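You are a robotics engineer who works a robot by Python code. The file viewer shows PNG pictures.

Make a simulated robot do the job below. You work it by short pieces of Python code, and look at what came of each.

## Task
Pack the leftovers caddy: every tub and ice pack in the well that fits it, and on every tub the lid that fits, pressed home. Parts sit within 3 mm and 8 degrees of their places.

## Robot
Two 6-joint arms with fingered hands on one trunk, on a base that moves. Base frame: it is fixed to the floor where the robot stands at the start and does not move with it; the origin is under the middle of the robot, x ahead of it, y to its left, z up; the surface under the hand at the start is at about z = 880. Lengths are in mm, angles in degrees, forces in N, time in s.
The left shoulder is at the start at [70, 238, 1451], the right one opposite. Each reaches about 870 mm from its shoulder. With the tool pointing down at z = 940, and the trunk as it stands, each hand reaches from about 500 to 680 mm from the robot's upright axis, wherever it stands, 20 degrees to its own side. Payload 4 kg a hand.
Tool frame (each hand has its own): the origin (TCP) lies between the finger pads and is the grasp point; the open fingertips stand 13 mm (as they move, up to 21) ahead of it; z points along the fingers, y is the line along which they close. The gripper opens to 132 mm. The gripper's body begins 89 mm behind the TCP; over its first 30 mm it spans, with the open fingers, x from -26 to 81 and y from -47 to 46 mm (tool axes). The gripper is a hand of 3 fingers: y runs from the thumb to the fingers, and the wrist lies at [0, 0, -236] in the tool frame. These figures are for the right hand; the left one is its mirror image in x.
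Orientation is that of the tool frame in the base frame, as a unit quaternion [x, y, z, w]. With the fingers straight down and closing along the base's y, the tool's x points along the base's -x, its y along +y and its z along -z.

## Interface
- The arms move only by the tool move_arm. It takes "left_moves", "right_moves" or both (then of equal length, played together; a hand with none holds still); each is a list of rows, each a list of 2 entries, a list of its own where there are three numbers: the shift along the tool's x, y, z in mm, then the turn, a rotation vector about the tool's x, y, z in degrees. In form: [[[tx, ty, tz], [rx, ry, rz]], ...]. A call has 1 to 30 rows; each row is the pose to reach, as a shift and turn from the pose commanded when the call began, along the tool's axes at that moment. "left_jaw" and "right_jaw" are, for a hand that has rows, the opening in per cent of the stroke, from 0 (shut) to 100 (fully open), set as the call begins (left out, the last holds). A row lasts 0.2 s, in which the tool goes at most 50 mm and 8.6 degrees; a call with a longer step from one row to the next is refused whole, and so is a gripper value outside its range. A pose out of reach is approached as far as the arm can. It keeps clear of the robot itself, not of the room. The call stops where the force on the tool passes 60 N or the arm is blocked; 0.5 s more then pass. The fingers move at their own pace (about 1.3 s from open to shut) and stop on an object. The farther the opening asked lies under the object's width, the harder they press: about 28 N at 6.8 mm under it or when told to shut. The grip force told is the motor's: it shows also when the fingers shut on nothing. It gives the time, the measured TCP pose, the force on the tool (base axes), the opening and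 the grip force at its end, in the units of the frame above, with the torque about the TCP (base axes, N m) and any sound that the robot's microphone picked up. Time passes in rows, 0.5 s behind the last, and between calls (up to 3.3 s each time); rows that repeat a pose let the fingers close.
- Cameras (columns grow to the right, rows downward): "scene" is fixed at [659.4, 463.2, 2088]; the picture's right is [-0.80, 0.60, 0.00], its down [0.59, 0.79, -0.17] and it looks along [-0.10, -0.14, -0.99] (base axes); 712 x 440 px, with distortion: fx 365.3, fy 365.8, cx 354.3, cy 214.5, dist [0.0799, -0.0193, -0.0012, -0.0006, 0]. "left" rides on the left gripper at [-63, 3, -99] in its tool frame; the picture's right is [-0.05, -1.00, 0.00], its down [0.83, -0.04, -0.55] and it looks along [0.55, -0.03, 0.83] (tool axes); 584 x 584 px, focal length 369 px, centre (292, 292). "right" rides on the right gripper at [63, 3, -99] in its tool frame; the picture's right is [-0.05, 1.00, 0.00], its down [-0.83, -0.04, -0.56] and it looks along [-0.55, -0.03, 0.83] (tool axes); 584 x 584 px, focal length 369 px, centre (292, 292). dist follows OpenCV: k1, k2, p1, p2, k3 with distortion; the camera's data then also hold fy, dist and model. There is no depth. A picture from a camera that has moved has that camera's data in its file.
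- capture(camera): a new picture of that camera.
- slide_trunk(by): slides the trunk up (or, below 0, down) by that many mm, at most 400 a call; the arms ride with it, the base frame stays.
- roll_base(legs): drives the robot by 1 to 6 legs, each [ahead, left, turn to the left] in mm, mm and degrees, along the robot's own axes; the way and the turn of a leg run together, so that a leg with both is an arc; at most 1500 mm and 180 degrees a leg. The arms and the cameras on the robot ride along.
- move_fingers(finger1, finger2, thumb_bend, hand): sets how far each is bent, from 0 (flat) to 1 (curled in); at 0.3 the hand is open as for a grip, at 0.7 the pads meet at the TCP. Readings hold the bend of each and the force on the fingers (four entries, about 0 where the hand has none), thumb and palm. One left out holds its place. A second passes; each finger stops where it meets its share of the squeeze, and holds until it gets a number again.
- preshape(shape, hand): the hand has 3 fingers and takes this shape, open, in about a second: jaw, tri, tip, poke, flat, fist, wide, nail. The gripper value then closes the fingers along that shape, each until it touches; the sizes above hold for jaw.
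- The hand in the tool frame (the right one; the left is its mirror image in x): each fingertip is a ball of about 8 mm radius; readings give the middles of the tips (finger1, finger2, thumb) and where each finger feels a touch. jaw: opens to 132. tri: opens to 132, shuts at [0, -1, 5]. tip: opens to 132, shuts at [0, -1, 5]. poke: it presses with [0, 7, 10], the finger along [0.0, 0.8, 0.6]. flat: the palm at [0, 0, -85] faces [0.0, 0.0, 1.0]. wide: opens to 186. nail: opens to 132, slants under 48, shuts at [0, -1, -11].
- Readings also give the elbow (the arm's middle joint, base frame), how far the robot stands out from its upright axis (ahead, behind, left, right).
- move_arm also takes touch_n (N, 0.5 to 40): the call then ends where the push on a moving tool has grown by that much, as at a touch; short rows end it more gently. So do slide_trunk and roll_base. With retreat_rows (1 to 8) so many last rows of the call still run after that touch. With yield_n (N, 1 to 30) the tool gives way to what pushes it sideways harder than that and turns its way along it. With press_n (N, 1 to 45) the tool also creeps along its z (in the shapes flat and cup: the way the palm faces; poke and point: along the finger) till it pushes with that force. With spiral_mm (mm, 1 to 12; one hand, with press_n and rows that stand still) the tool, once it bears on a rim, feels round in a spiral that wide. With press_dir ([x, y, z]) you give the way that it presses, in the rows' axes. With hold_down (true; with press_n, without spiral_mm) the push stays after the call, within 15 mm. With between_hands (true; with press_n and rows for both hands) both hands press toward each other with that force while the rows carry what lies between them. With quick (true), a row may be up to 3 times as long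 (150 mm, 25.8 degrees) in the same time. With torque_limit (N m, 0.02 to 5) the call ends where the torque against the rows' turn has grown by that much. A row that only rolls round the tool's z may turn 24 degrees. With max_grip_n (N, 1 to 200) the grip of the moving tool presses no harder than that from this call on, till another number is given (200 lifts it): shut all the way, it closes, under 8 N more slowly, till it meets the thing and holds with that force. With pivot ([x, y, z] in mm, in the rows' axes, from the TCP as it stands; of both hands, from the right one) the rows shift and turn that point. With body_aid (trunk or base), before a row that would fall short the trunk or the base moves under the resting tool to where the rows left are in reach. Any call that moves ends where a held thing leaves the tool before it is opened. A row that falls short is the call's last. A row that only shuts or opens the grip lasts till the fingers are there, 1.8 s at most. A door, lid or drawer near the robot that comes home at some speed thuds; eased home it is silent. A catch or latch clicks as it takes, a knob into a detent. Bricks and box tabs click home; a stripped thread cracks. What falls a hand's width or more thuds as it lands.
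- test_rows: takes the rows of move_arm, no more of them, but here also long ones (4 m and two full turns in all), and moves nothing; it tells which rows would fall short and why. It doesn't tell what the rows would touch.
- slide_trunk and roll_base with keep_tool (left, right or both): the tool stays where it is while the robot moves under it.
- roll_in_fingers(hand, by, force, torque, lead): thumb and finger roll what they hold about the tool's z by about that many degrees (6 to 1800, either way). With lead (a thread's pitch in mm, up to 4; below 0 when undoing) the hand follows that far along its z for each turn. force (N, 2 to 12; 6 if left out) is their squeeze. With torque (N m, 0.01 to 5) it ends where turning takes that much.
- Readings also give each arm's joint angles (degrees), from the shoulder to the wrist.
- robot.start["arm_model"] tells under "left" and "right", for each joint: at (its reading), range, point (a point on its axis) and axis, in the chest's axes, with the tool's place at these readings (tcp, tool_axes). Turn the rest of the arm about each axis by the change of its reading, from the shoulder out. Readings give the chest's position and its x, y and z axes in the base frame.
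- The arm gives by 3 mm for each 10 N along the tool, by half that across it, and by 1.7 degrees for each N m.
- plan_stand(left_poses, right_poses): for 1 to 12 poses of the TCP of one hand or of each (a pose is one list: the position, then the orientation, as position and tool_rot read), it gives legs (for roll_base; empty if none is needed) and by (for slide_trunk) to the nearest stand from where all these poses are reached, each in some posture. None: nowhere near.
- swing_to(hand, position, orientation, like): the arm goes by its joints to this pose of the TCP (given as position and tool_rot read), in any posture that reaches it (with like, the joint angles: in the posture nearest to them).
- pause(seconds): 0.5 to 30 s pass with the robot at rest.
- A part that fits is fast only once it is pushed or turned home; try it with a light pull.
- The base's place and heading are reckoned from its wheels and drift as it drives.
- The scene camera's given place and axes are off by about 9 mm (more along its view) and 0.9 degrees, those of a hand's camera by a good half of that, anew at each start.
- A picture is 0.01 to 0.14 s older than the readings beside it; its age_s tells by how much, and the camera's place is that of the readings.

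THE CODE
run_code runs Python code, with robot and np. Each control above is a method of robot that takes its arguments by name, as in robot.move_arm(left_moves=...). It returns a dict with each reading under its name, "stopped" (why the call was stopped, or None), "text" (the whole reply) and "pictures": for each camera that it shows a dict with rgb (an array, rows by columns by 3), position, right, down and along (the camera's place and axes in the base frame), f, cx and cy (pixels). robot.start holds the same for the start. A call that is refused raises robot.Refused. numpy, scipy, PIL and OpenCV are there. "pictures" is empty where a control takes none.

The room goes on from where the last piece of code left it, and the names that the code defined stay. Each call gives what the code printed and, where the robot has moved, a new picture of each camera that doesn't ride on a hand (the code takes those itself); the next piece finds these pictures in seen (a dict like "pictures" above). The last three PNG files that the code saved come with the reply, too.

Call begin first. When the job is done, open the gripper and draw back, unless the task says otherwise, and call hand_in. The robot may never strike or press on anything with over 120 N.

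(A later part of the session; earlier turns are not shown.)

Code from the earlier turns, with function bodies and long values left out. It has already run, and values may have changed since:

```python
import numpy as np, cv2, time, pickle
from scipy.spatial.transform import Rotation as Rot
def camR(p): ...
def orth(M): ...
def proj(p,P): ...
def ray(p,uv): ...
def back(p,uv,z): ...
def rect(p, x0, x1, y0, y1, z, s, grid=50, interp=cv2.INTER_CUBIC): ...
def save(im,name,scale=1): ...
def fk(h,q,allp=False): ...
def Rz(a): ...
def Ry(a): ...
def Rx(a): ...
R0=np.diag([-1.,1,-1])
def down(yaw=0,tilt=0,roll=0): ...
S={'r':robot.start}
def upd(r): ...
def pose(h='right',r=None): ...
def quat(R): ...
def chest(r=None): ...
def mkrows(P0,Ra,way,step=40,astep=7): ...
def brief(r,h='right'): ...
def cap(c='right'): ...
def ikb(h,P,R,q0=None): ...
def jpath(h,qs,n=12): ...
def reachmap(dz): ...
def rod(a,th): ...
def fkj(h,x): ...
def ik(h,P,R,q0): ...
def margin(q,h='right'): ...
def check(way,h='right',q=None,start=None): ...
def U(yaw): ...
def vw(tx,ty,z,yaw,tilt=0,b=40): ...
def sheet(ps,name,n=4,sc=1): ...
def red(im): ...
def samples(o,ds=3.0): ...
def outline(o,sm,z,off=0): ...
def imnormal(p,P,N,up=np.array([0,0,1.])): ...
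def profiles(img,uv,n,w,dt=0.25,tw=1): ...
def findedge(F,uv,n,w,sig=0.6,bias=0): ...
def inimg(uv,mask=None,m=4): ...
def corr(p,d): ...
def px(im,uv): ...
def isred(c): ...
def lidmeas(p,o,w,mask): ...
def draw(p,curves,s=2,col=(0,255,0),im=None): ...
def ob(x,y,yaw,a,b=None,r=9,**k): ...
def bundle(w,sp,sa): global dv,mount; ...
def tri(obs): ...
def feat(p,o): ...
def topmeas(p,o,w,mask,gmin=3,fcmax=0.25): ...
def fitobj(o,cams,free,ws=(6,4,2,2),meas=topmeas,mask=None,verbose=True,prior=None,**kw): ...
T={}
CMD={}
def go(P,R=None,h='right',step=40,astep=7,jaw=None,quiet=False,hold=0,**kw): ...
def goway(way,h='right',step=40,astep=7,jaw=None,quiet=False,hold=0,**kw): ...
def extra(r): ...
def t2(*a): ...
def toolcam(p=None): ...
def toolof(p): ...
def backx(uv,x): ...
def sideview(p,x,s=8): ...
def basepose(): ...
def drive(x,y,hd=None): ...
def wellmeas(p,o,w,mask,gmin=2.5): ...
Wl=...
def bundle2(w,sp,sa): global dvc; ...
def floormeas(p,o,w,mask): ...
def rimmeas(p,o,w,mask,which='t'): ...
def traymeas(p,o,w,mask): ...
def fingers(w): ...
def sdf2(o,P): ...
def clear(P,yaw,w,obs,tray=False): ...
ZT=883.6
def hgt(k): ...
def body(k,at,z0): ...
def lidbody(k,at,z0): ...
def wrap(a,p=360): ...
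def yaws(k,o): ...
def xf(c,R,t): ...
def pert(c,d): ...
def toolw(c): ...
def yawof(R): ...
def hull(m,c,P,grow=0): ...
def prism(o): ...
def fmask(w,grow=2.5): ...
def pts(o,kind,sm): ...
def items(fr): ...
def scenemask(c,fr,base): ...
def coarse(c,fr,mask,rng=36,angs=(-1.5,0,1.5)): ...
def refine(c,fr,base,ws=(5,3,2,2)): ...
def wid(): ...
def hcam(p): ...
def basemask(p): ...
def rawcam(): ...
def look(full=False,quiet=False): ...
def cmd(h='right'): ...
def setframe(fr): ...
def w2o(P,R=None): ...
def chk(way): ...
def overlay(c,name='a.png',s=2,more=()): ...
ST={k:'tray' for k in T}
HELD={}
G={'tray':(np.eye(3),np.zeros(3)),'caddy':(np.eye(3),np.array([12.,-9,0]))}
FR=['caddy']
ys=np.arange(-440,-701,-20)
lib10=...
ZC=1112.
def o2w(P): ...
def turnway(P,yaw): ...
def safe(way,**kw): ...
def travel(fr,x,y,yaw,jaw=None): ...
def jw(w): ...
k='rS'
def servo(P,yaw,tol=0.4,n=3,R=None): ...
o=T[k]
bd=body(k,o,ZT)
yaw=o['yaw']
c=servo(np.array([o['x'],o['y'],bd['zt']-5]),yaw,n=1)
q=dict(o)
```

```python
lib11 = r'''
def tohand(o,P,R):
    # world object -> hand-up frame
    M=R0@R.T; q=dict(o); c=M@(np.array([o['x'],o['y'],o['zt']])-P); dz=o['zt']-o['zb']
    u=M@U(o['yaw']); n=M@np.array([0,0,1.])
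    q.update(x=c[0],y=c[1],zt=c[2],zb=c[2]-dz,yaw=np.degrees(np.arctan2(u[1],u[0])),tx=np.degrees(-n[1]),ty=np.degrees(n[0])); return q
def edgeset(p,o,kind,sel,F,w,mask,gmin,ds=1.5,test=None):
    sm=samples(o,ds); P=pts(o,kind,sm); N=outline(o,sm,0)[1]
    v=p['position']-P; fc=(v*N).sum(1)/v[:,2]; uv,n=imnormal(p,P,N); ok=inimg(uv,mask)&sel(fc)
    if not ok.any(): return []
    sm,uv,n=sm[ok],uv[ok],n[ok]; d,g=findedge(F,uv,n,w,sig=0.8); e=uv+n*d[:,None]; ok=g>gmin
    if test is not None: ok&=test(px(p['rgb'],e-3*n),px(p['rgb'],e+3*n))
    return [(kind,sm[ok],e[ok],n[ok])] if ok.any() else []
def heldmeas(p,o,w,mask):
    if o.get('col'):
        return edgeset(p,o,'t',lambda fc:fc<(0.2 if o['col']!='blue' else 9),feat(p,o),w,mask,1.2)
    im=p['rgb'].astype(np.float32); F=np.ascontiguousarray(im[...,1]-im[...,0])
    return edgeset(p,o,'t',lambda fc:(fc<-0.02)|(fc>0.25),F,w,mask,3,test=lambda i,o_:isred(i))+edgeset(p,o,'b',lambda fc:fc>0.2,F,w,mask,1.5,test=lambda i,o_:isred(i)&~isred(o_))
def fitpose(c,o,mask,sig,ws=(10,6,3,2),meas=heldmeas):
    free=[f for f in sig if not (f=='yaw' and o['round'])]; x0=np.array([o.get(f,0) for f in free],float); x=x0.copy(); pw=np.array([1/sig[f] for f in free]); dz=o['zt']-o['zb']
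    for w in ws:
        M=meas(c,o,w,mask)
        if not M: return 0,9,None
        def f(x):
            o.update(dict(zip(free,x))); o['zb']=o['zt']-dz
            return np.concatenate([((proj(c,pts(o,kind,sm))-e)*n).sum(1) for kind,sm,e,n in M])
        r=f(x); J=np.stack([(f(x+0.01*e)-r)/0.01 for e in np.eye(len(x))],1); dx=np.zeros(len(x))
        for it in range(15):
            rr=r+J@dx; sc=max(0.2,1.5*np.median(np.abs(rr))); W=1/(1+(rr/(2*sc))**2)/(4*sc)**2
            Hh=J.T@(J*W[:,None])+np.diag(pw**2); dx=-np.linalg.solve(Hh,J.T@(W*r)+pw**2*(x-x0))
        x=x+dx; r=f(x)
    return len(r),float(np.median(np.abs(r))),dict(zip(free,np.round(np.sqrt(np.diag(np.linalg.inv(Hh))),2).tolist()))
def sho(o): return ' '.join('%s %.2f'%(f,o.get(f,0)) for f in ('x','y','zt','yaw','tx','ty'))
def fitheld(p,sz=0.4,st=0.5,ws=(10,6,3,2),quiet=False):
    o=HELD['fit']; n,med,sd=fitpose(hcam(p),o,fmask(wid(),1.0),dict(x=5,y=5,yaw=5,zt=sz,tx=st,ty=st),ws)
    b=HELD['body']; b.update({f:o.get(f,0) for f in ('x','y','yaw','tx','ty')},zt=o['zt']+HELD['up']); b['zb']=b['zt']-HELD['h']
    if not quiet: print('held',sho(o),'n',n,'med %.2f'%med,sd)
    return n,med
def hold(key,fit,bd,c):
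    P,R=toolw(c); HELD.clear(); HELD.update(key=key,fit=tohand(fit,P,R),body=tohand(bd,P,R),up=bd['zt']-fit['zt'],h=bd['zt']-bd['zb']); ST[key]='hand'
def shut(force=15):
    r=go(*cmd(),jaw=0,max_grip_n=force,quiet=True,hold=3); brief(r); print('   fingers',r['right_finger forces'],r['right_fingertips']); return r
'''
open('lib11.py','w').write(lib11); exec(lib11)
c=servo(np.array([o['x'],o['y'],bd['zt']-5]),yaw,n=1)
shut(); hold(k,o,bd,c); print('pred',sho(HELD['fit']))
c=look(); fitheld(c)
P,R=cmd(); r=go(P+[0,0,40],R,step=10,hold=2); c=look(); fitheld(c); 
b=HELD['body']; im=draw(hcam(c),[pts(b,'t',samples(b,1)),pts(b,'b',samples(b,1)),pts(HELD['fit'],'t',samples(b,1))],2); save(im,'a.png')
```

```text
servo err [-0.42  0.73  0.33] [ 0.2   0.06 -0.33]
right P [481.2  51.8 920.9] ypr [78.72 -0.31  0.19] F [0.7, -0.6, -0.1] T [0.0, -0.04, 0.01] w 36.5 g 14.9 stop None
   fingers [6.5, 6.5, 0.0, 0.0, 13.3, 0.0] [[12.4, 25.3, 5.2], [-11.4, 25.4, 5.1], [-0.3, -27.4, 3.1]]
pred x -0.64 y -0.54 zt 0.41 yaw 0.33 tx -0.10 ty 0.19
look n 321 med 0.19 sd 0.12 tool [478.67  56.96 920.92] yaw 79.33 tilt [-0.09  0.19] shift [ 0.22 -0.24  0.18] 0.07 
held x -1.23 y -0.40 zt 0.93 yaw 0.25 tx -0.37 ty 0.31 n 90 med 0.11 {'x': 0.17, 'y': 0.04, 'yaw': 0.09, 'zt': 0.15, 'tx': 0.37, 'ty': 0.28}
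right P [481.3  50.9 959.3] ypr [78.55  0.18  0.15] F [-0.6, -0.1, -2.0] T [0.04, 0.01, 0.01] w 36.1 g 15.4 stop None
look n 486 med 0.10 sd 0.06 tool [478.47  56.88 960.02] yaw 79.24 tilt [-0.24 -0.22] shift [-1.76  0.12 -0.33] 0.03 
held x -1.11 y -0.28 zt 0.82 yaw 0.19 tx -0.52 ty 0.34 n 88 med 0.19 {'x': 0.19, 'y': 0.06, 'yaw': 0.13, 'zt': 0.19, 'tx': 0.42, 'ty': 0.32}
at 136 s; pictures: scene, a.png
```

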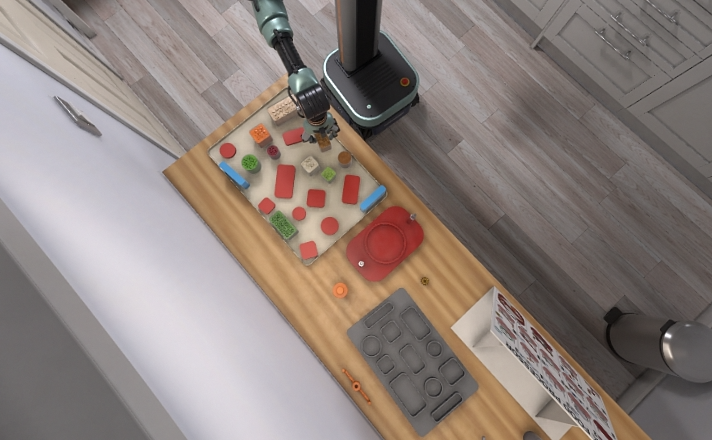

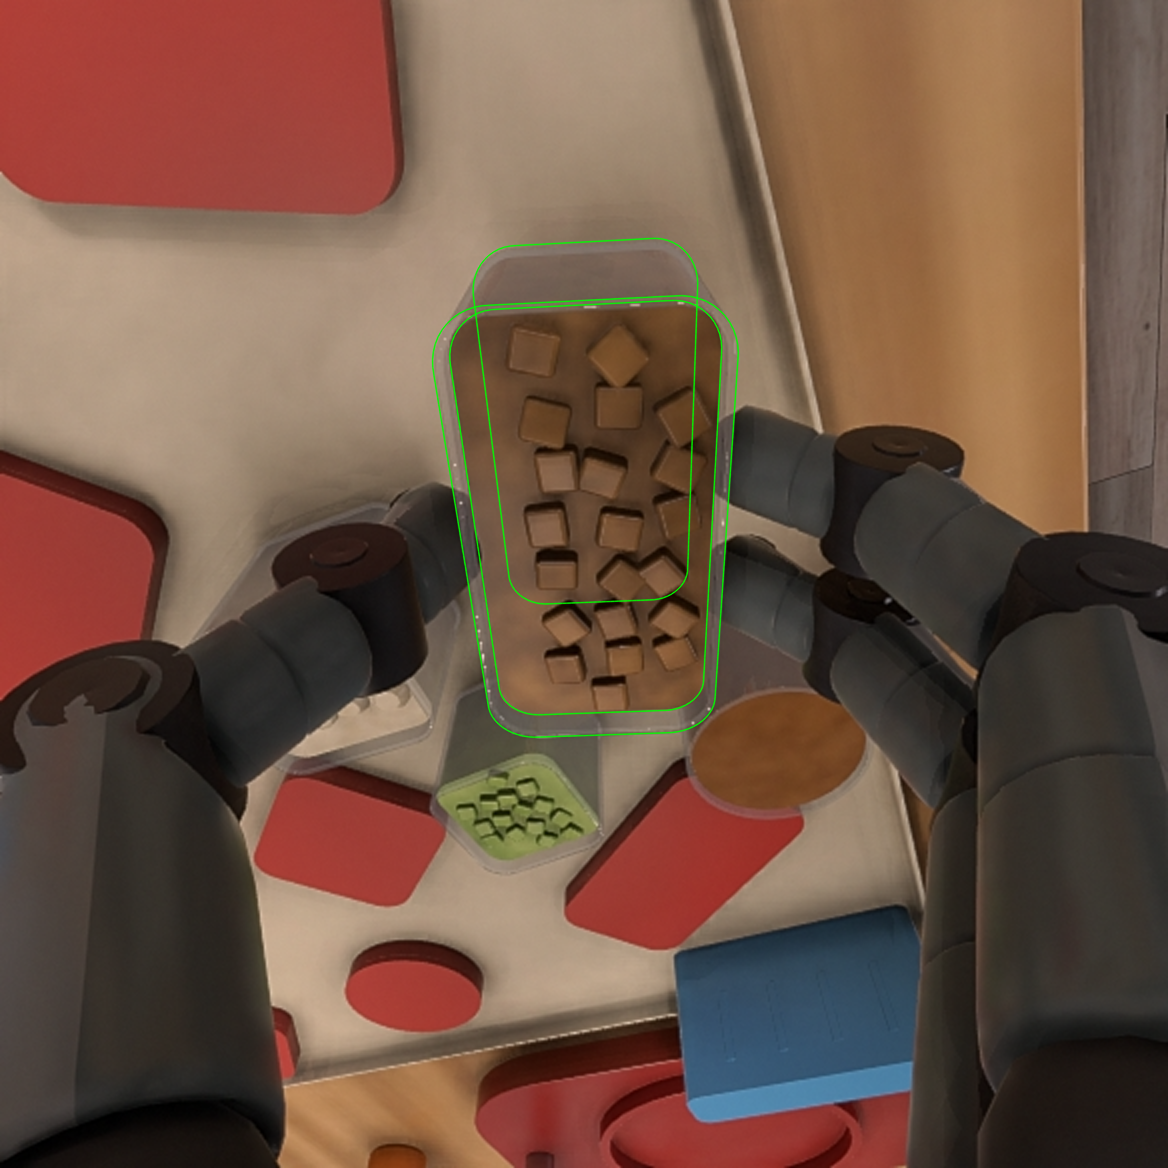

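```python
HELD['fit'].update(a=72.2,b=37.17,zt=0.5); fitheld(c,sz=0.2)
def heldworld(c,which='body'):
    # pose of the held thing's bottom centre in the world, its yaw and its up axis
    P,R=toolw(c); b=HELD[which]; M=R@R0.T; Rt=cv2.Rodrigues(np.radians([b.get('tx',0),b.get('ty',0),0.]))[0]
    top=np.array([b['x'],b['y'],b['zt']]); bot=top+Rt@[0,0,b['zb']-b['zt']]; u=M@Rt@U(b['yaw'])
    return P+M@bot,float(np.degrees(np.arctan2(u[1],u[0]))),M@Rt[:,2]
def toolfor(x,y,zb,oyaw,yaw):
    # tool pose that puts the held thing's bottom centre at x,y,zb, level, with the given yaw
    b=HELD['body']; Rt=cv2.Rodrigues(np.radians([b.get('tx',0),b.get('ty',0),0.]))[0]
    if not b['round']: yaw=yaw+wrap(oyaw-b['yaw']-yaw,90 if abs(b['a']-b['b'])<1 else 180)
    M=Rz(yaw)@Rt.T; bot=np.array([b['x'],b['y'],b['zt']])+Rt@[0,0,b['zb']-b['zt']]
    return np.array([x,y,zb])-M@bot,M@R0
w_=Wl[k]; c=travel('caddy',w_['x'],w_['y'],93); fitheld(c)
P,R=toolfor(w_['x'],w_['y'],930,w_['yaw'],93); c=servo(P,0,R=R,n=1); fitheld(c)
P,R=toolfor(w_['x'],w_['y'],906.5,w_['yaw'],93); c=servo(P,0,R=R,n=4,tol=0.3); fitheld(c)
print(heldworld(c),w_)
b=HELD['body']; overlay(c)
```

```text
held x -0.85 y -0.26 zt 0.55 yaw 0.21 tx -0.74 ty -0.17 n 88 med 0.10 {'x': 0.13, 'y': 0.04, 'yaw': 0.1, 'zt': 0.13, 'tx': 0.37, 'ty': 0.23}
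base [43.1, 68.4, 91.7] stop stopped in leg 1: the held thing left the tool; the commanded pose is now the measured one
   > heard: thud
   > stopped in leg 1: the held thing left the tool; the commanded pose is now the measured one
Traceback (most recent call last):
  File "code37", line 14, in <module>
    w_=Wl[k]; c=travel('caddy',w_['x'],w_['y'],93); fitheld(c)
                ~~~~~~^^^^^^^^^^^^^^^^^^^^^^^^^^^^
RuntimeError: drive stopped
at 142 s; pictures: scene
```

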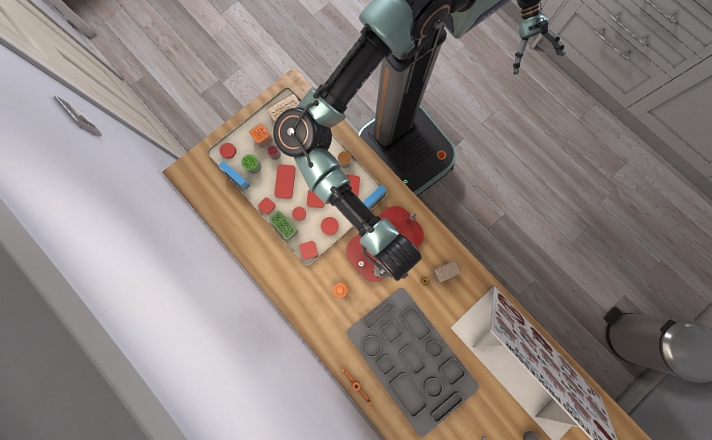

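```python
print(S['r']['text'])
save(seen['scene']['rgb'][200:330,320:500],'a.png',8)
p=cap(); save(p['rgb'],'b.png',2)
print(back(seen['scene'],np.array([447,271.]),900))
```

```text
time_s: 141.7
left_position: [-311.7, 222.3, 868.7]
left_tool_rot: [-0.491, 0.74, 0.347, 0.302]
left_wrist_force: [0.1, -0.3, 0.0]
left_ft_torque: [0.03, -0.01, 0.0]
left_grip_width: 131.8
left_finger_force: 0.1
left_shape: jaw
left_bend: [0.3, 0.3, 0.3]
left_finger forces: [0.1, 0.1, 0.0, 0.0, 0.1, 0.1]
left_fingertips: [[-12.1, 74.0, 4.6], [12.3, 73.7, 4.4], [-0.5, -74.8, 4.3]]
left_joint angles: [-55.6, 22.2, 0.0, 86.1, 0.7, 24.8, 89.4]
left_elbow: [-309.7, -98.9, 1294.3]
right_position: [554.1, 495.5, 1115.2]
right_tool_rot: [0.725, -0.689, -0.005, -0.007]
right_wrist_force: [0.5, -0.4, -0.8]
right_ft_torque: [0.03, 0.0, -0.04]
right_grip_width: 0.0
right_finger_force: 15.1
right_shape: jaw
right_bend: [0.72, 0.72, 0.71]
right_finger forces: [0.0, 0.0, 0.0, 0.0, 0.0, 0.0]
right_fingertips: [[12.1, 2.4, 4.0], [-12.5, 3.4, 4.9], [-0.8, -2.6, 1.4]]
right_joint angles: [-1.2, 66.1, 0.0, 95.9, 66.0, -90.7, -85.7]
right_elbow: [568.4, 185.2, 1354.1]
trunk travel left (down, up): [-929.0, 11.0]
robot x, y, heading: [43.1, 68.4, 91.7]
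stands out: [447.0, 268.0, 434.0, 604.0]
chest position: [38.8, 59.6, 1485.2]
chest axes: [[-0.0314, 0.9995, 0.0069], [-0.9995, -0.0314, -0.0026], [-0.0024, -0.0069, 1.0]]
heard: thud
stopped in leg 1: the held thing left the tool; the commanded pose is now the measured one
[407.54 621.04 900.  ]
at 142 s; pictures: a.png, b.png
```

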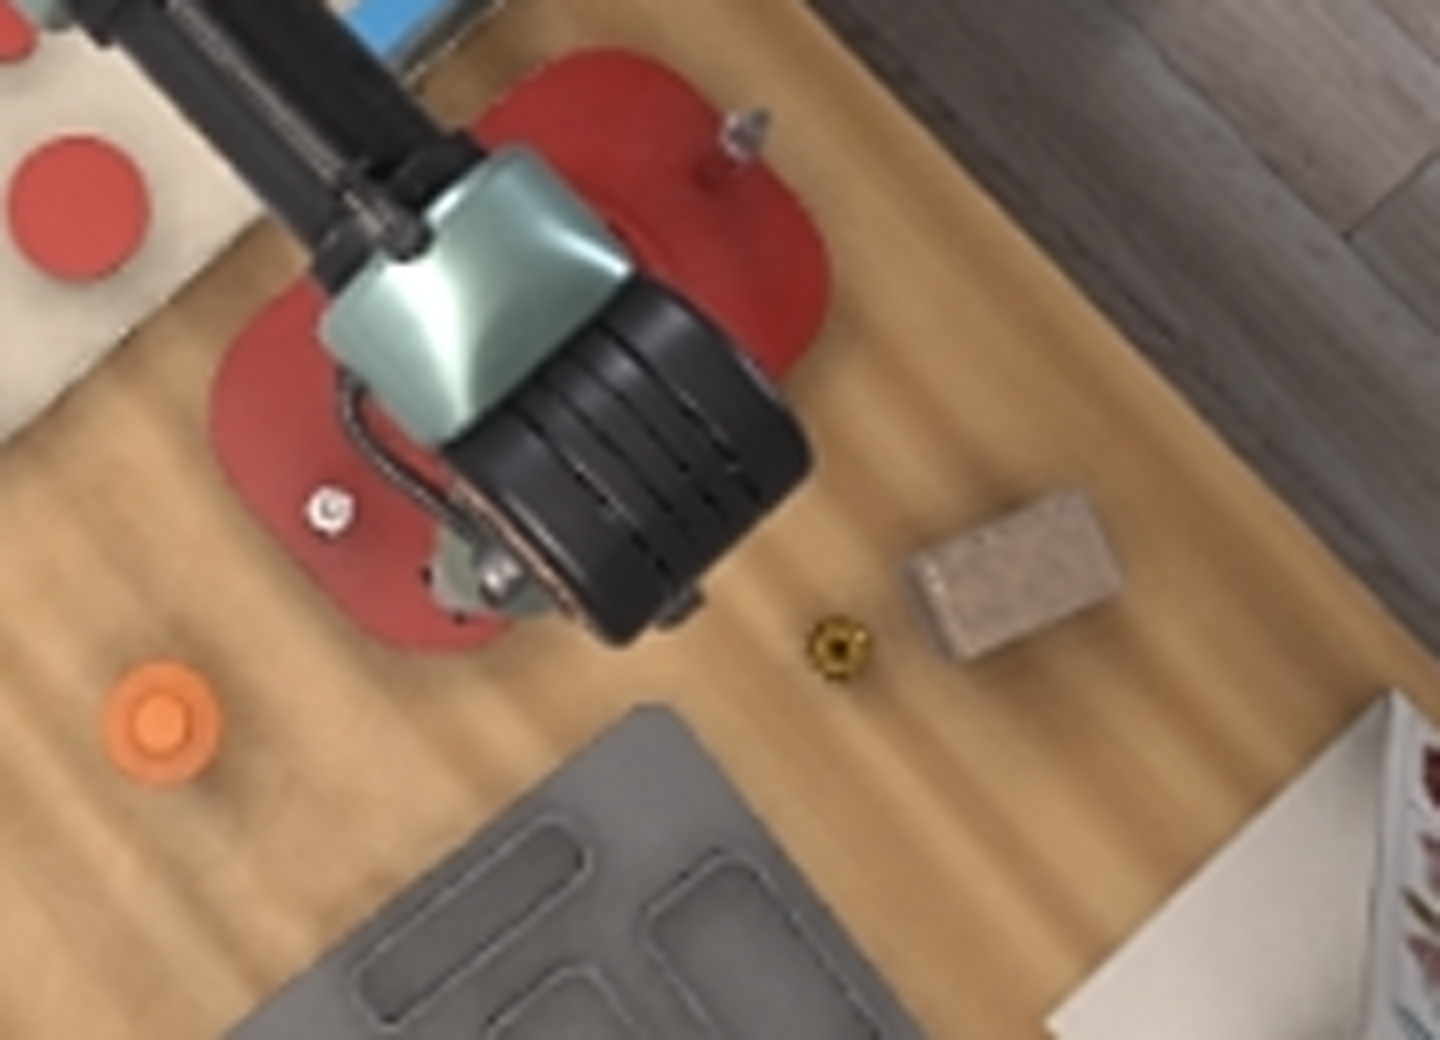

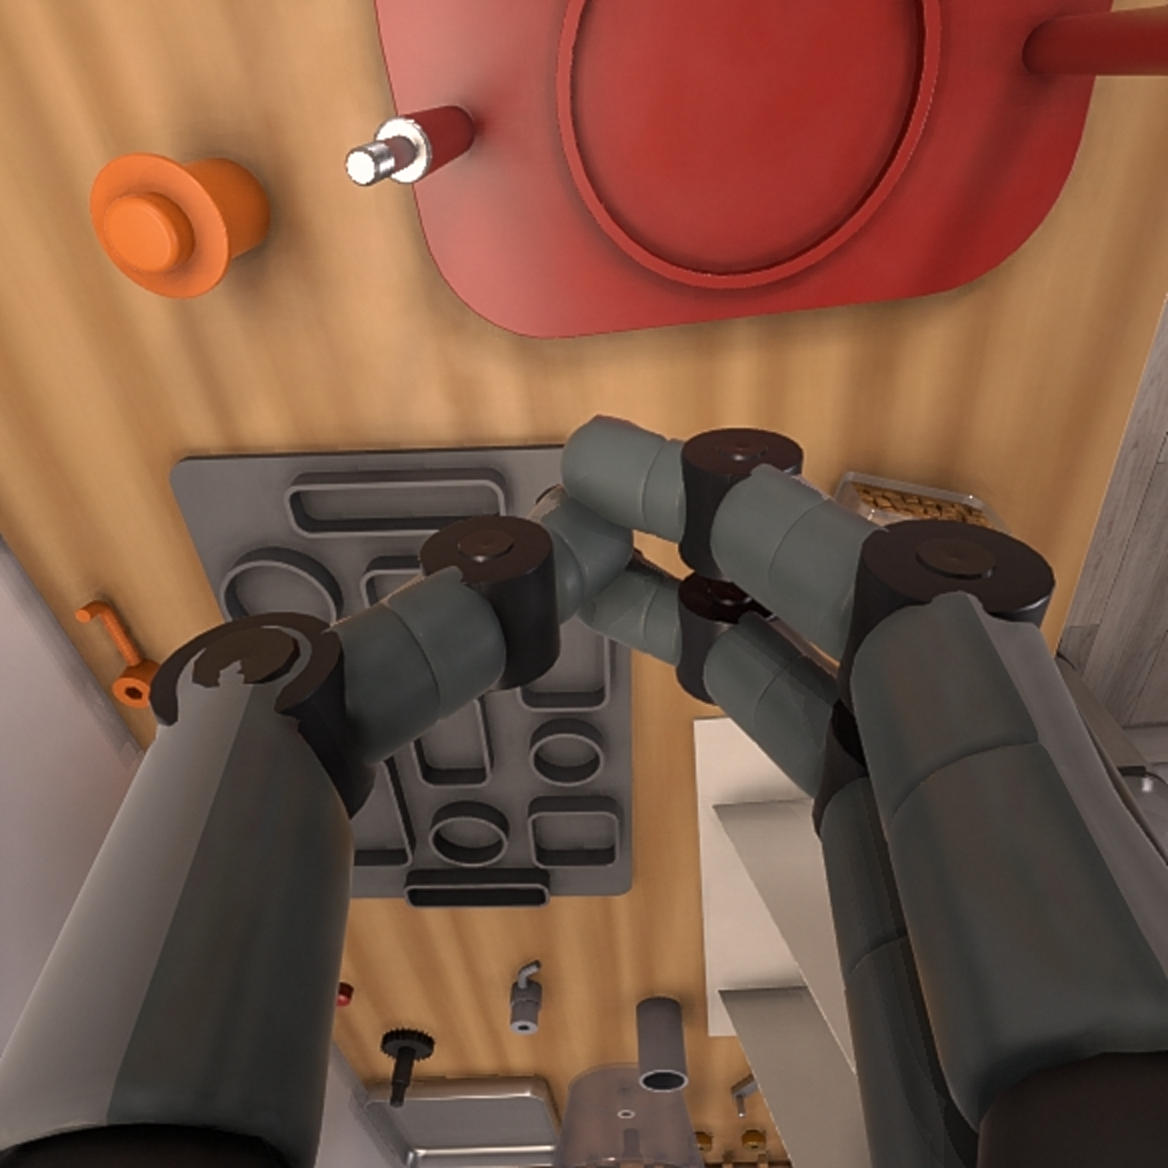

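```python
HELD.clear(); ST['rS']='table'; setframe('caddy')
go(*cmd(),jaw=100,quiet=True,hold=2)
c=look(True); print(G['caddy'])
save(c['rgb'],'a.png',2)
def ckbase(b,way,q0=[0,55,0,85,55,-90,-40],cz=1484):
    Cb=Rz(b[2]); cc=np.array([b[0],b[1],cz]); q=q0; Pc,Rc=way[0]; out=[]; el=[]
    for P,R in way:
        P=np.array(P,float); Pc=np.array(Pc,float); rv=Rot.from_matrix(Rc.T@R).as_rotvec(); n=max(1,int(max(np.linalg.norm(P-Pc)/60,np.degrees(np.linalg.norm(rv))/20))); m=999
        for j in range(1,n+1):
            q,e=ik('right',Cb.T@(Pc+(P-Pc)*j/n-cc),Cb.T@Rc@Rot.from_rotvec(rv*j/n).as_matrix(),q); m=min(m,margin(q) if e<1 else -99)
        out.append(int(m)); Pc,Rc=P,R
        if m<-20: break
    return out,q
X,Y=390,640
way=[([X,Y,1100],down(77)),([X,Y,980],down(77,-25)),([X,Y,903],down(77,-25)),([X,Y,960],down(77,-25)),([X,Y,960],down(77,0)),([X,Y,960],down(0)),([X,Y,960],down(-70)),([X,Y,960],down(-125,0)),([X,Y,960],down(-135,65)),([X,Y,905],down(-135,65))]
for bx in (-100,-160,-220):
    for by in (260,200,140,80):
        print(bx,by,*ckbase([bx,by,91],way))
```

```text
look n 623 med 0.07 sd 0.21 tool [ 548.07  502.61 1112.11] yaw 93.40 tilt [0.02 0.55] shift [-8.59 -0.99  0.24] 0.45 
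(array([[ 1.  ,  0.01,  0.  ],
       [-0.01,  1.  , -0.  ],
       [-0.  ,  0.  ,  1.  ]]), array([5.09, 4.31, 0.  ]))
-100 260 [36, -99] [-72.   114.84   0.   107.01  -7.27 -25.19  44.66]
-100 200 [15, 39, 53, 48, 28, 28, 28, 28, -8, -21] [-14.68  14.31   0.    76.57 -68.33 -37.86 193.32]
-100 140 [8, 30, 55, 55, 28, 28, 28, 28, -4, -19] [ -4.07  12.94   0.    66.99 -68.55 -36.33 191.01]
-100 80 [10, 29, 43, 54, 22, 22, 22, 22, -2, -21] [  8.03  11.53   0.    53.27 -72.86 -34.26 193.23]
-160 260 [-99] [-19.57  82.9    0.    97.5   80.07 -71.55 -68.11]
-160 200 [19, 46, 55, 49, 31, 31, 32, 32, -13, -25] [-13.46  21.54   0.    71.66 -64.91 -34.23 197.57]
-160 140 [13, 35, 48, 60, 32, 32, 32, 32, -7, -22] [ -2.28  19.45   0.    61.54 -66.11 -31.87 194.87]
-160 80 [16, 33, 30, 46, -99] [  51.58   29.42    0.     13.37   19.05  -70.07 -107.7 ]
-220 260 [-99] [-18.97  83.56   0.    85.37  85.17 -71.19 -80.87]
-220 200 [21, 48, 47, 53, 35, 35, 35, 35, -18, -32] [-10.96  27.54   0.    64.03 -65.42 -29.05 204.24]
-220 140 [17, 38, 32, 48, 4, 4, 4, 4, -11, -30] [  1.24  24.91   0.    52.69 -68.77 -25.94 202.32]
-220 80 [12, 31, -99] [  42.38   33.72    0.      6.62   47.14  -36.64 -129.33]
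at 144 s; pictures: scene, a.png
```

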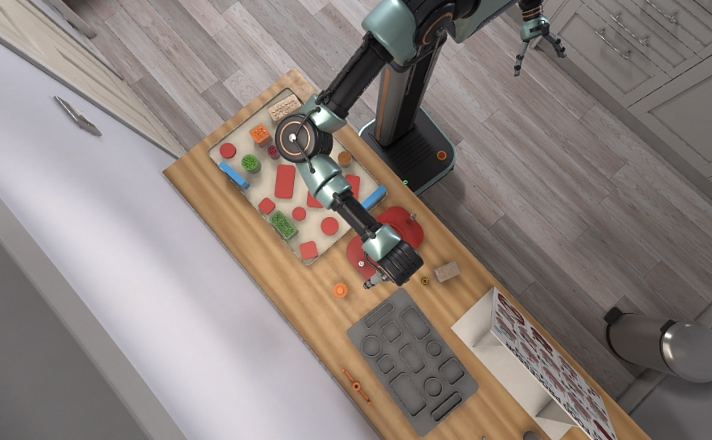

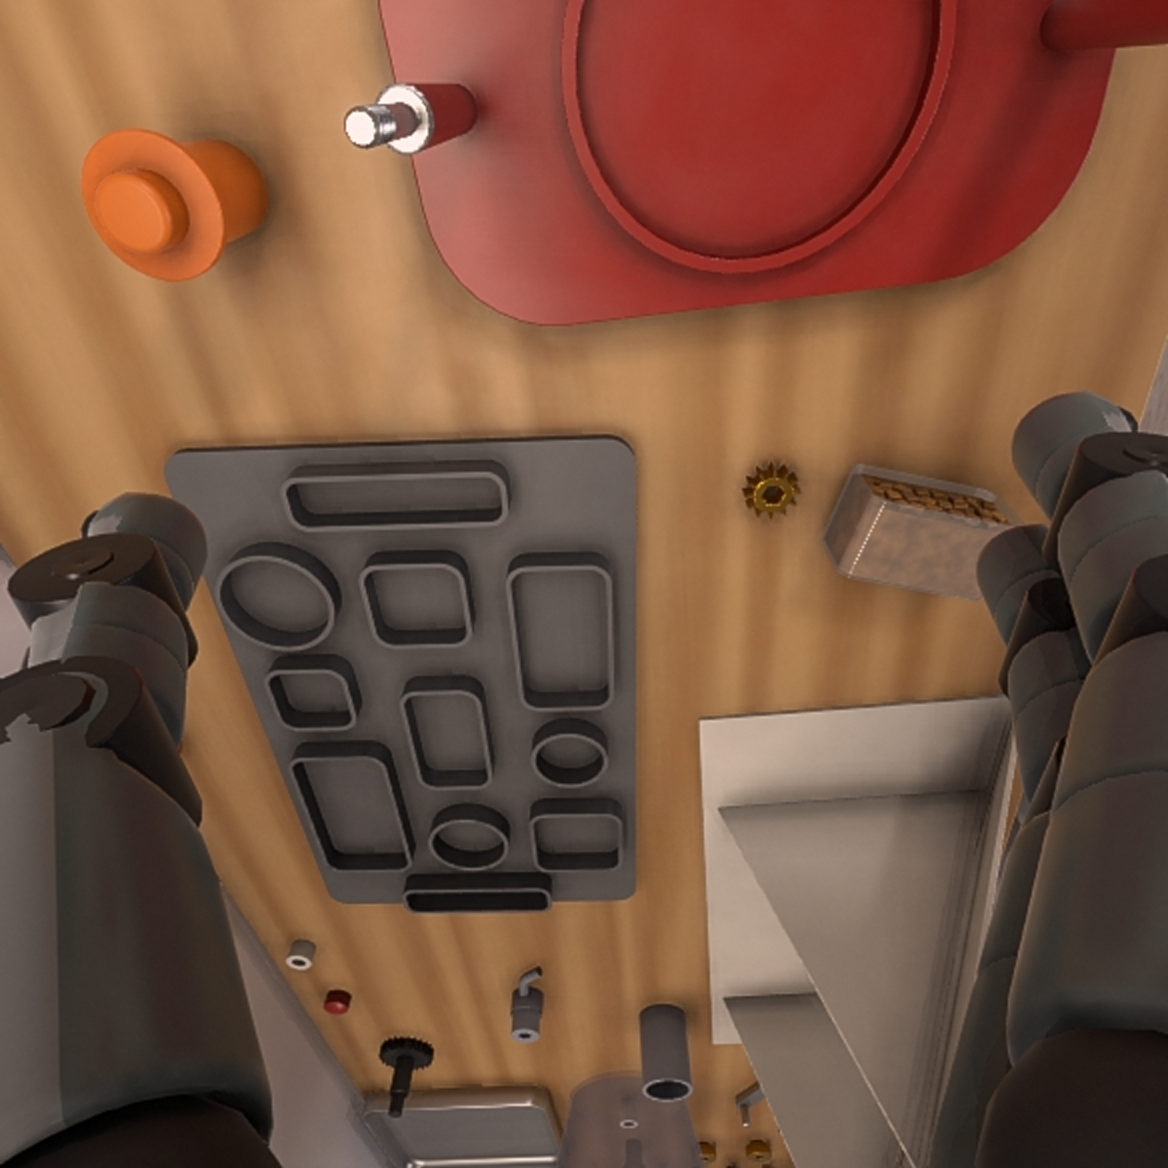

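```python
pb=back(c,np.array([455,113])/2,900); print('post base',pb,[ (z,back(c,np.array([362,127])/2,z)[:2]) for z in (1020,1030,1040)])
print('gear',back(c,np.array([771,491])/2,886),'tub corners',back(c,np.array([[888,508],[850,577],[1015,530]])/2,921))
print('board',back(c,np.array([[700,718],[1005,697]])/2,883))
X,Y=385,640
way=[([X,Y,1060],down(77)),([X,Y,980],down(77,-25)),([X,Y,903],down(77,-25)),([X,Y,960],down(77,-25)),([X,Y,960],down(77,0)),([X,Y,960],down(0)),([X,Y,960],down(-70)),([X,Y,960],down(-140,0)),([X,Y,960],down(-140,65)),([X,Y,905],down(-140,65))]
for hd in (65,50):
  for xr,yr in [(560,-300),(520,-380),(560,-380),(500,-440),(540,-440)]:
    b=np.array([X,Y,0])-Rz(hd)@[xr,yr,0]; print(hd,xr,yr,b,*ckbase([b[0],b[1],hd],way,[20,30,0,80,30,-90,-90]))
```

```text
post base [599.15 451.   900.  ] [(1020, array([601.25, 450.11])), (1030, array([598.58, 449.64])), (1040, array([595.92, 449.17]))]
gear [458.69 606.39 886.  ] tub corners [[415.15 596.09 921.  ]
 [424.01 633.22 921.  ]
 [355.15 606.15 921.  ]]
board [[477.1  764.1  883.  ]
 [296.58 742.24 883.  ]]
65 560 -300 [-123.56  259.25    0.  ] [6, 36, 33, 35, 23, 23, 23, 23, 12, -13] [ -0.83  -3.55   0.    65.84 -87.81 -24.12 185.19]
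65 520 -380 [-179.16  329.31    0.  ] [6, 46, 45, 48, 22, 22, 22, 22, 11, -12] [ -7.92   6.55   0.    72.7  -77.89 -20.73 184.73]
65 560 -380 [-196.06  293.06    0.  ] [9, 45, 43, 46, 26, 26, 26, 26, 13, -12] [ -0.66   6.04   0.    65.3  -78.82 -20.14 184.91]
65 500 -440 [-225.08  372.8     0.  ] [9, 51, 53, 53, 24, 24, 24, 24, 5, -18] [-10.57  14.47   0.    72.84 -75.75 -18.33 190.64]
65 540 -440 [-241.99  336.55    0.  ] [11, 49, 49, 51, 27, 27, 27, 27, 10, -17] [ -3.33  13.42   0.    66.   -75.81 -17.15 189.02]
50 560 -300 [-204.77  403.85    0.  ] [6, 39, 36, 38, 23, 23, 23, 23, 26, -6] [ -3.97   2.97   0.    69.25 -81.65  -8.08 178.53]
50 520 -380 [-240.35  485.92    0.  ] [6, 45, 41, 47, 22, 22, 22, 22, 32, -27] [-10.13  13.57   0.    72.79 -92.15  -5.29 199.48]
50 560 -380 [-266.06  455.27    0.  ] [9, 44, 38, 45, 26, 26, 26, 26, 38, -26] [ -2.89  12.58   0.    65.87 -92.73  -4.11 198.55]
50 500 -440 [-273.45  539.8     0.  ] [9, 47, 36, 44, 24, 24, 24, 24, 15, -77] [ -12.14   21.19    0.     70.66 -134.41   -5.21  249.35]
50 540 -440 [-299.16  509.16    0.  ] [11, 43, 32, 40, 27, 27, 27, 27, 36, 42] [-4.76 19.73  0.   64.12 27.47  3.84 85.18]
at 144 s; pictures: none, as the robot has not moved
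```

```python
def upway(X,Y,y0,Yp,tl=62):
    return [([X,Y,1010],down(y0,-25)),([X,Y,903],down(y0,-25)),([X,Y,950],down(y0,-25)),([X,Y,950],down(y0,0)),([X,Y,950],down(0)),([X,Y,950],down(-70)),([X,Y,950],down(Yp,0)),([X,Y,950],down(Yp,tl)),([X,Y,905],down(Yp,tl))]
X,Y=387,620
for hd in (60,48):
 for cz in (1420,1360):
  for xr,yr in [(600,-300),(580,-380)]:
    b=np.array([X,Y,0])-Rz(hd)@[xr,yr,0]; print(hd,cz,xr,yr,b,*ckbase([b[0],b[1],hd],upway(X,Y,79,-145),[20,30,0,80,30,-90,-90],cz))
```

```text
60 1420 600 -300 [-172.81  250.38    0.  ] [28, 35, 36, 19, 19, 19, 19, 18, 19] [  1.63  -3.77   0.    77.88 -54.17 -30.   148.95]
60 1420 580 -380 [-232.09  307.71    0.  ] [32, 46, 40, 19, 19, 19, 19, 31, 25] [ -1.94   7.61   0.    81.34 -40.8  -28.49 146.49]
60 1360 600 -300 [-172.81  250.38    0.  ] [19, 35, 28, 9, 9, 9, 9, 17, 18] [ -0.33  -4.56   0.    91.06 -42.32 -37.49 133.79]
60 1360 580 -380 [-232.09  307.71    0.  ] [24, 38, 32, 9, 9, 9, 9, 22, 32] [ -3.92   9.27   0.    94.31 -29.62 -37.67 135.19]
48 1420 600 -300 [-237.42  374.85    0.  ] [27, 37, 36, 19, 19, 19, 19, 25, 24] [ -1.02   2.     0.    80.95 -29.76 -21.67 125.89]
48 1420 580 -380 [-283.49  443.25    0.  ] [31, 39, 38, 19, 19, 19, 19, 34, 36] [ -4.21  13.84   0.    82.23 -16.8  -19.43 124.62]
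48 1360 600 -300 [-237.42  374.85    0.  ] [19, 34, 27, 9, 9, 9, 9, 22, 25] [ -2.88   2.41   0.    93.95 -20.08 -31.83 115.57]
48 1360 580 -380 [-283.49  443.25    0.  ] [24, 37, 31, 9, 9, 9, 9, 24, 39] [ -6.5   16.95   0.    95.16  -9.49 -30.   120.05]
at 144 s; pictures: none, as the robot has not moved
```

```python
B=w2o([-232,308,0])[0]
r=drive(B[0],B[1],60); b=basepose()
if np.hypot(*(b[:2]-B[:2]))>12 or abs(b[2]-60)>2: r=drive(B[0],B[1],60)
print(cmd()[0],yawof(cmd()[1]))
safe([([410,500,1112],down(79,-15)),([387,610,1104],down(79,-25))],quiet=True)
r=upd(robot.slide_trunk(by=-64)); CMD.clear(); print(r['chest position'])
safe([([387,610,1000],down(79,-25))],quiet=True,hold=2)
c=look(True); overlay(c)
```

```text
base [-138.1, 375.8, 58.3] stop None
base [-218.2, 316.6, 59.9] stop None
[ 432.67  403.59 1112.23] 61.300560604816624
[-220.5, 312.7, 1421.3]
look n 220 med 0.07 sd 0.49 tool [375.25 623.11 998.24] yaw 79.94 tilt [ 3.99 23.85] shift [-10.25  11.13  -1.45] 1.12
at 152 s; pictures: scene, a.png
```

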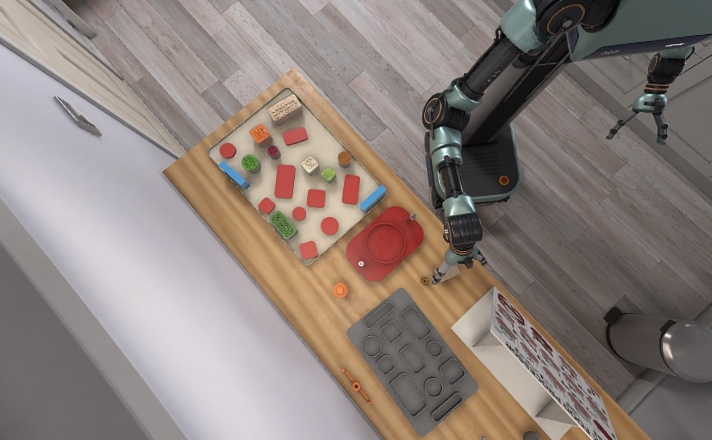

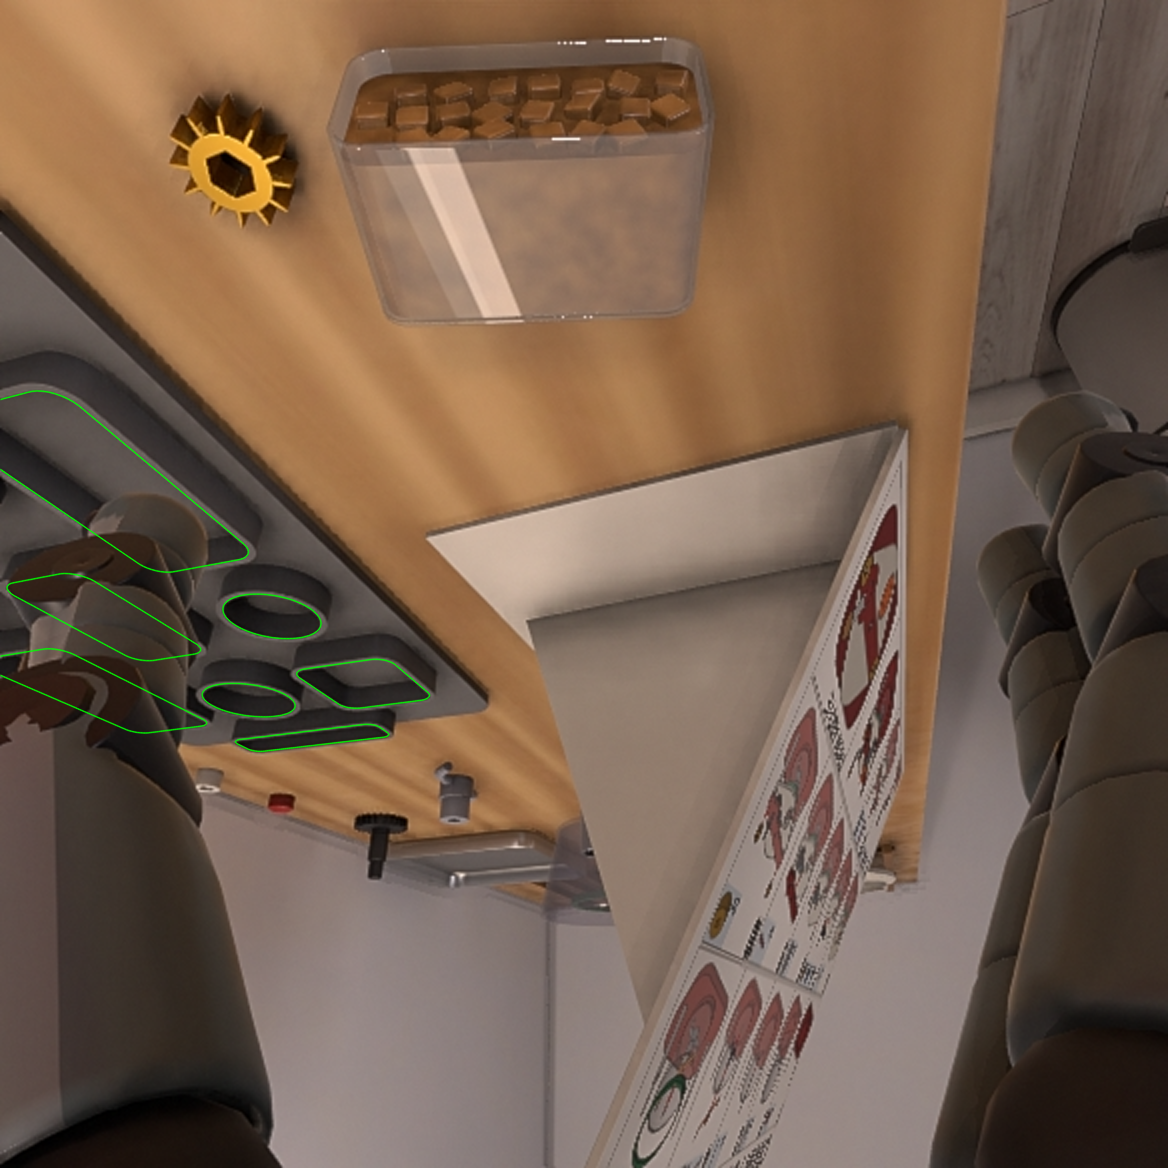

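```python
ZTAB=880.8
A=back(c,np.array([[380,144],[670,137],[420,323],[660,315]])/2,ZTAB+40); print(A)
print(back(c,np.array([[390,49],[660,39]])/2,ZTAB))
print('ends',back(c,np.array([[329,128],[712,112]])/2,ZTAB+31), 'gear',[back(c,np.array([230,175])/2,ZTAB+z) for z in (8,12)],back(c,np.array([296,165])/2,ZTAB+5))
def lying(x,y,yaw):
    # yaw: direction from rim to bottom ; returns rim and bottom outlines
    b=body('rS',dict(x=0,y=0,yaw=0),0); sm=samples(b,1); out=[]
    for h in (21,-21):
        q=outline(b,sm,0)[0]; out.append(np.array([x,y,ZTAB+20])+np.outer(q[:,0],U(yaw+90))+np.outer(q[:,1],[0,0,1])-h*U(yaw))
    return out
d=A[1]-A[0]+A[3]-A[2]; yl=np.degrees(np.arctan2(d[1],d[0]))-90; E=back(c,np.array([[329,128],[712,112]])/2,ZTAB+31).mean(0)
ctr=A.mean(0); ctr=ctr+U(yl+90)*((E-ctr)@U(yl+90)); print(yl,ctr)
save(draw(c,lying(ctr[0],ctr[1],yl),3)[:600,150:1250],'a.png')
```

```text
[[408.86 592.98 920.8 ]
 [355.19 603.99 920.8 ]
 [418.02 633.08 920.8 ]
 [362.32 643.75 920.8 ]]
[[412.24 593.19 880.8 ]
 [354.45 604.42 880.8 ]]
ends [[420.52 592.03 911.8 ]
 [346.54 605.95 911.8 ]] gear [array([458.42, 606.29, 888.8 ]), array([456.11, 604.49, 892.8 ])] [443.32 609.04 885.8 ]
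78.78924665336154 [387.34 618.2  920.8 ]
at 152 s; pictures: a.png
```

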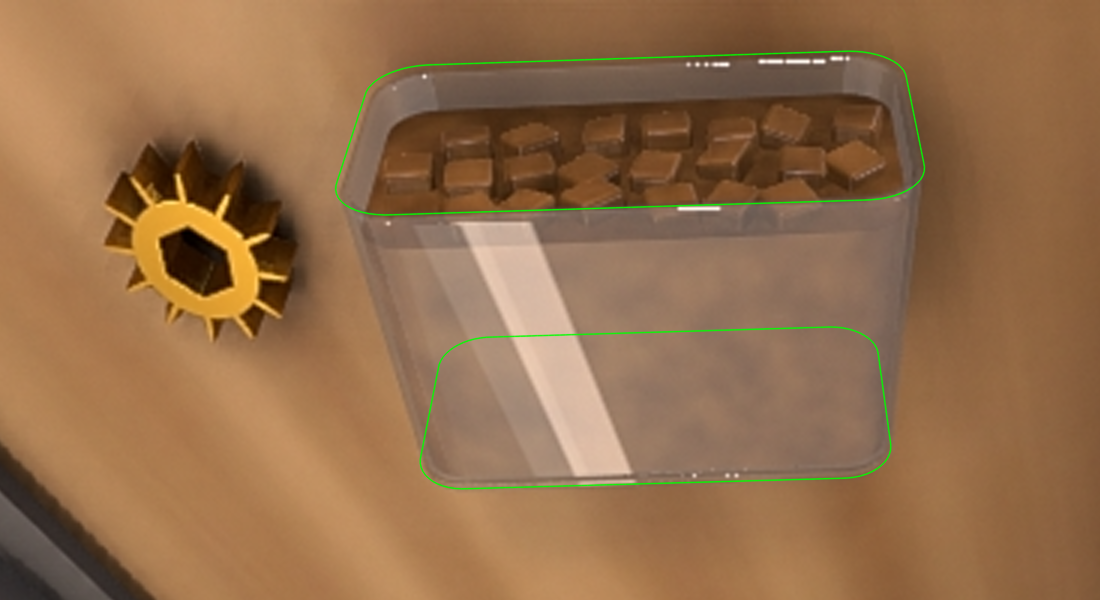

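```python
Rp=down(yl,-27); tipc=np.array([ctr[0],ctr[1],ZTAB+21.5])-4*U(yl); Pp=tipc-4.7*Rp[:,2]
go(*cmd(),jaw=jw(88),quiet=True,hold=2)
safe([(Pp-55*Rp[:,2]+[0,0,15],Rp)],quiet=True,step=20,hold=2); c=look()
im1=draw(c,lying(ctr[0],ctr[1],yl),1)
r=go(Pp-15*Rp[:,2],Rp,step=10,hold=2,touch_n=5); c=look(); print(cmd()[0]-(Pp-15*Rp[:,2]))
r=go(Pp,Rp,step=5,hold=2,touch_n=5); c=look(); print(cmd()[0]-Pp)
save(np.hstack([im1,draw(c,lying(ctr[0],ctr[1],yl),1)]),'a.png',1.5)
```

```text
look n 231 med 0.08 sd 0.53 tool [383.33 587.88 971.  ] yaw 78.85 tilt [ 5.41 25.26] shift [ 0.56  0.1  -1.12] -0.21 BAD
right P [405.1 594.9 920.8] ypr [ 77.58 -26.69  -0.39] F [0.2, 0.3, 0.1] T [0.01, -0.03, 0.02] w 87.1 g 0.1 stop None
look n 167 med 0.12 sd 1.07 tool [385.64 604.76 919.44] yaw 79.00 tilt [ 5.41 25.24] shift [ 0.92 -0.04 -0.24] -0.14 BAD
[0. 0. 0.]
right P [407.7 600.7 907.4] ypr [ 77.58 -26.69  -0.39] F [0.4, -0.5, -0.3] T [0.0, -0.02, 0.03] w 87.1 g 0.0 stop None
look n 156 med 0.13 sd 1.63 tool [387.22 609.45 906.94] yaw 78.97 tilt [ 5.31 25.29] shift [ 1.16 -0.57 -0.02] -0.09 BAD
[0. 0. 0.]
at 159 s; pictures: scene, a.png
```

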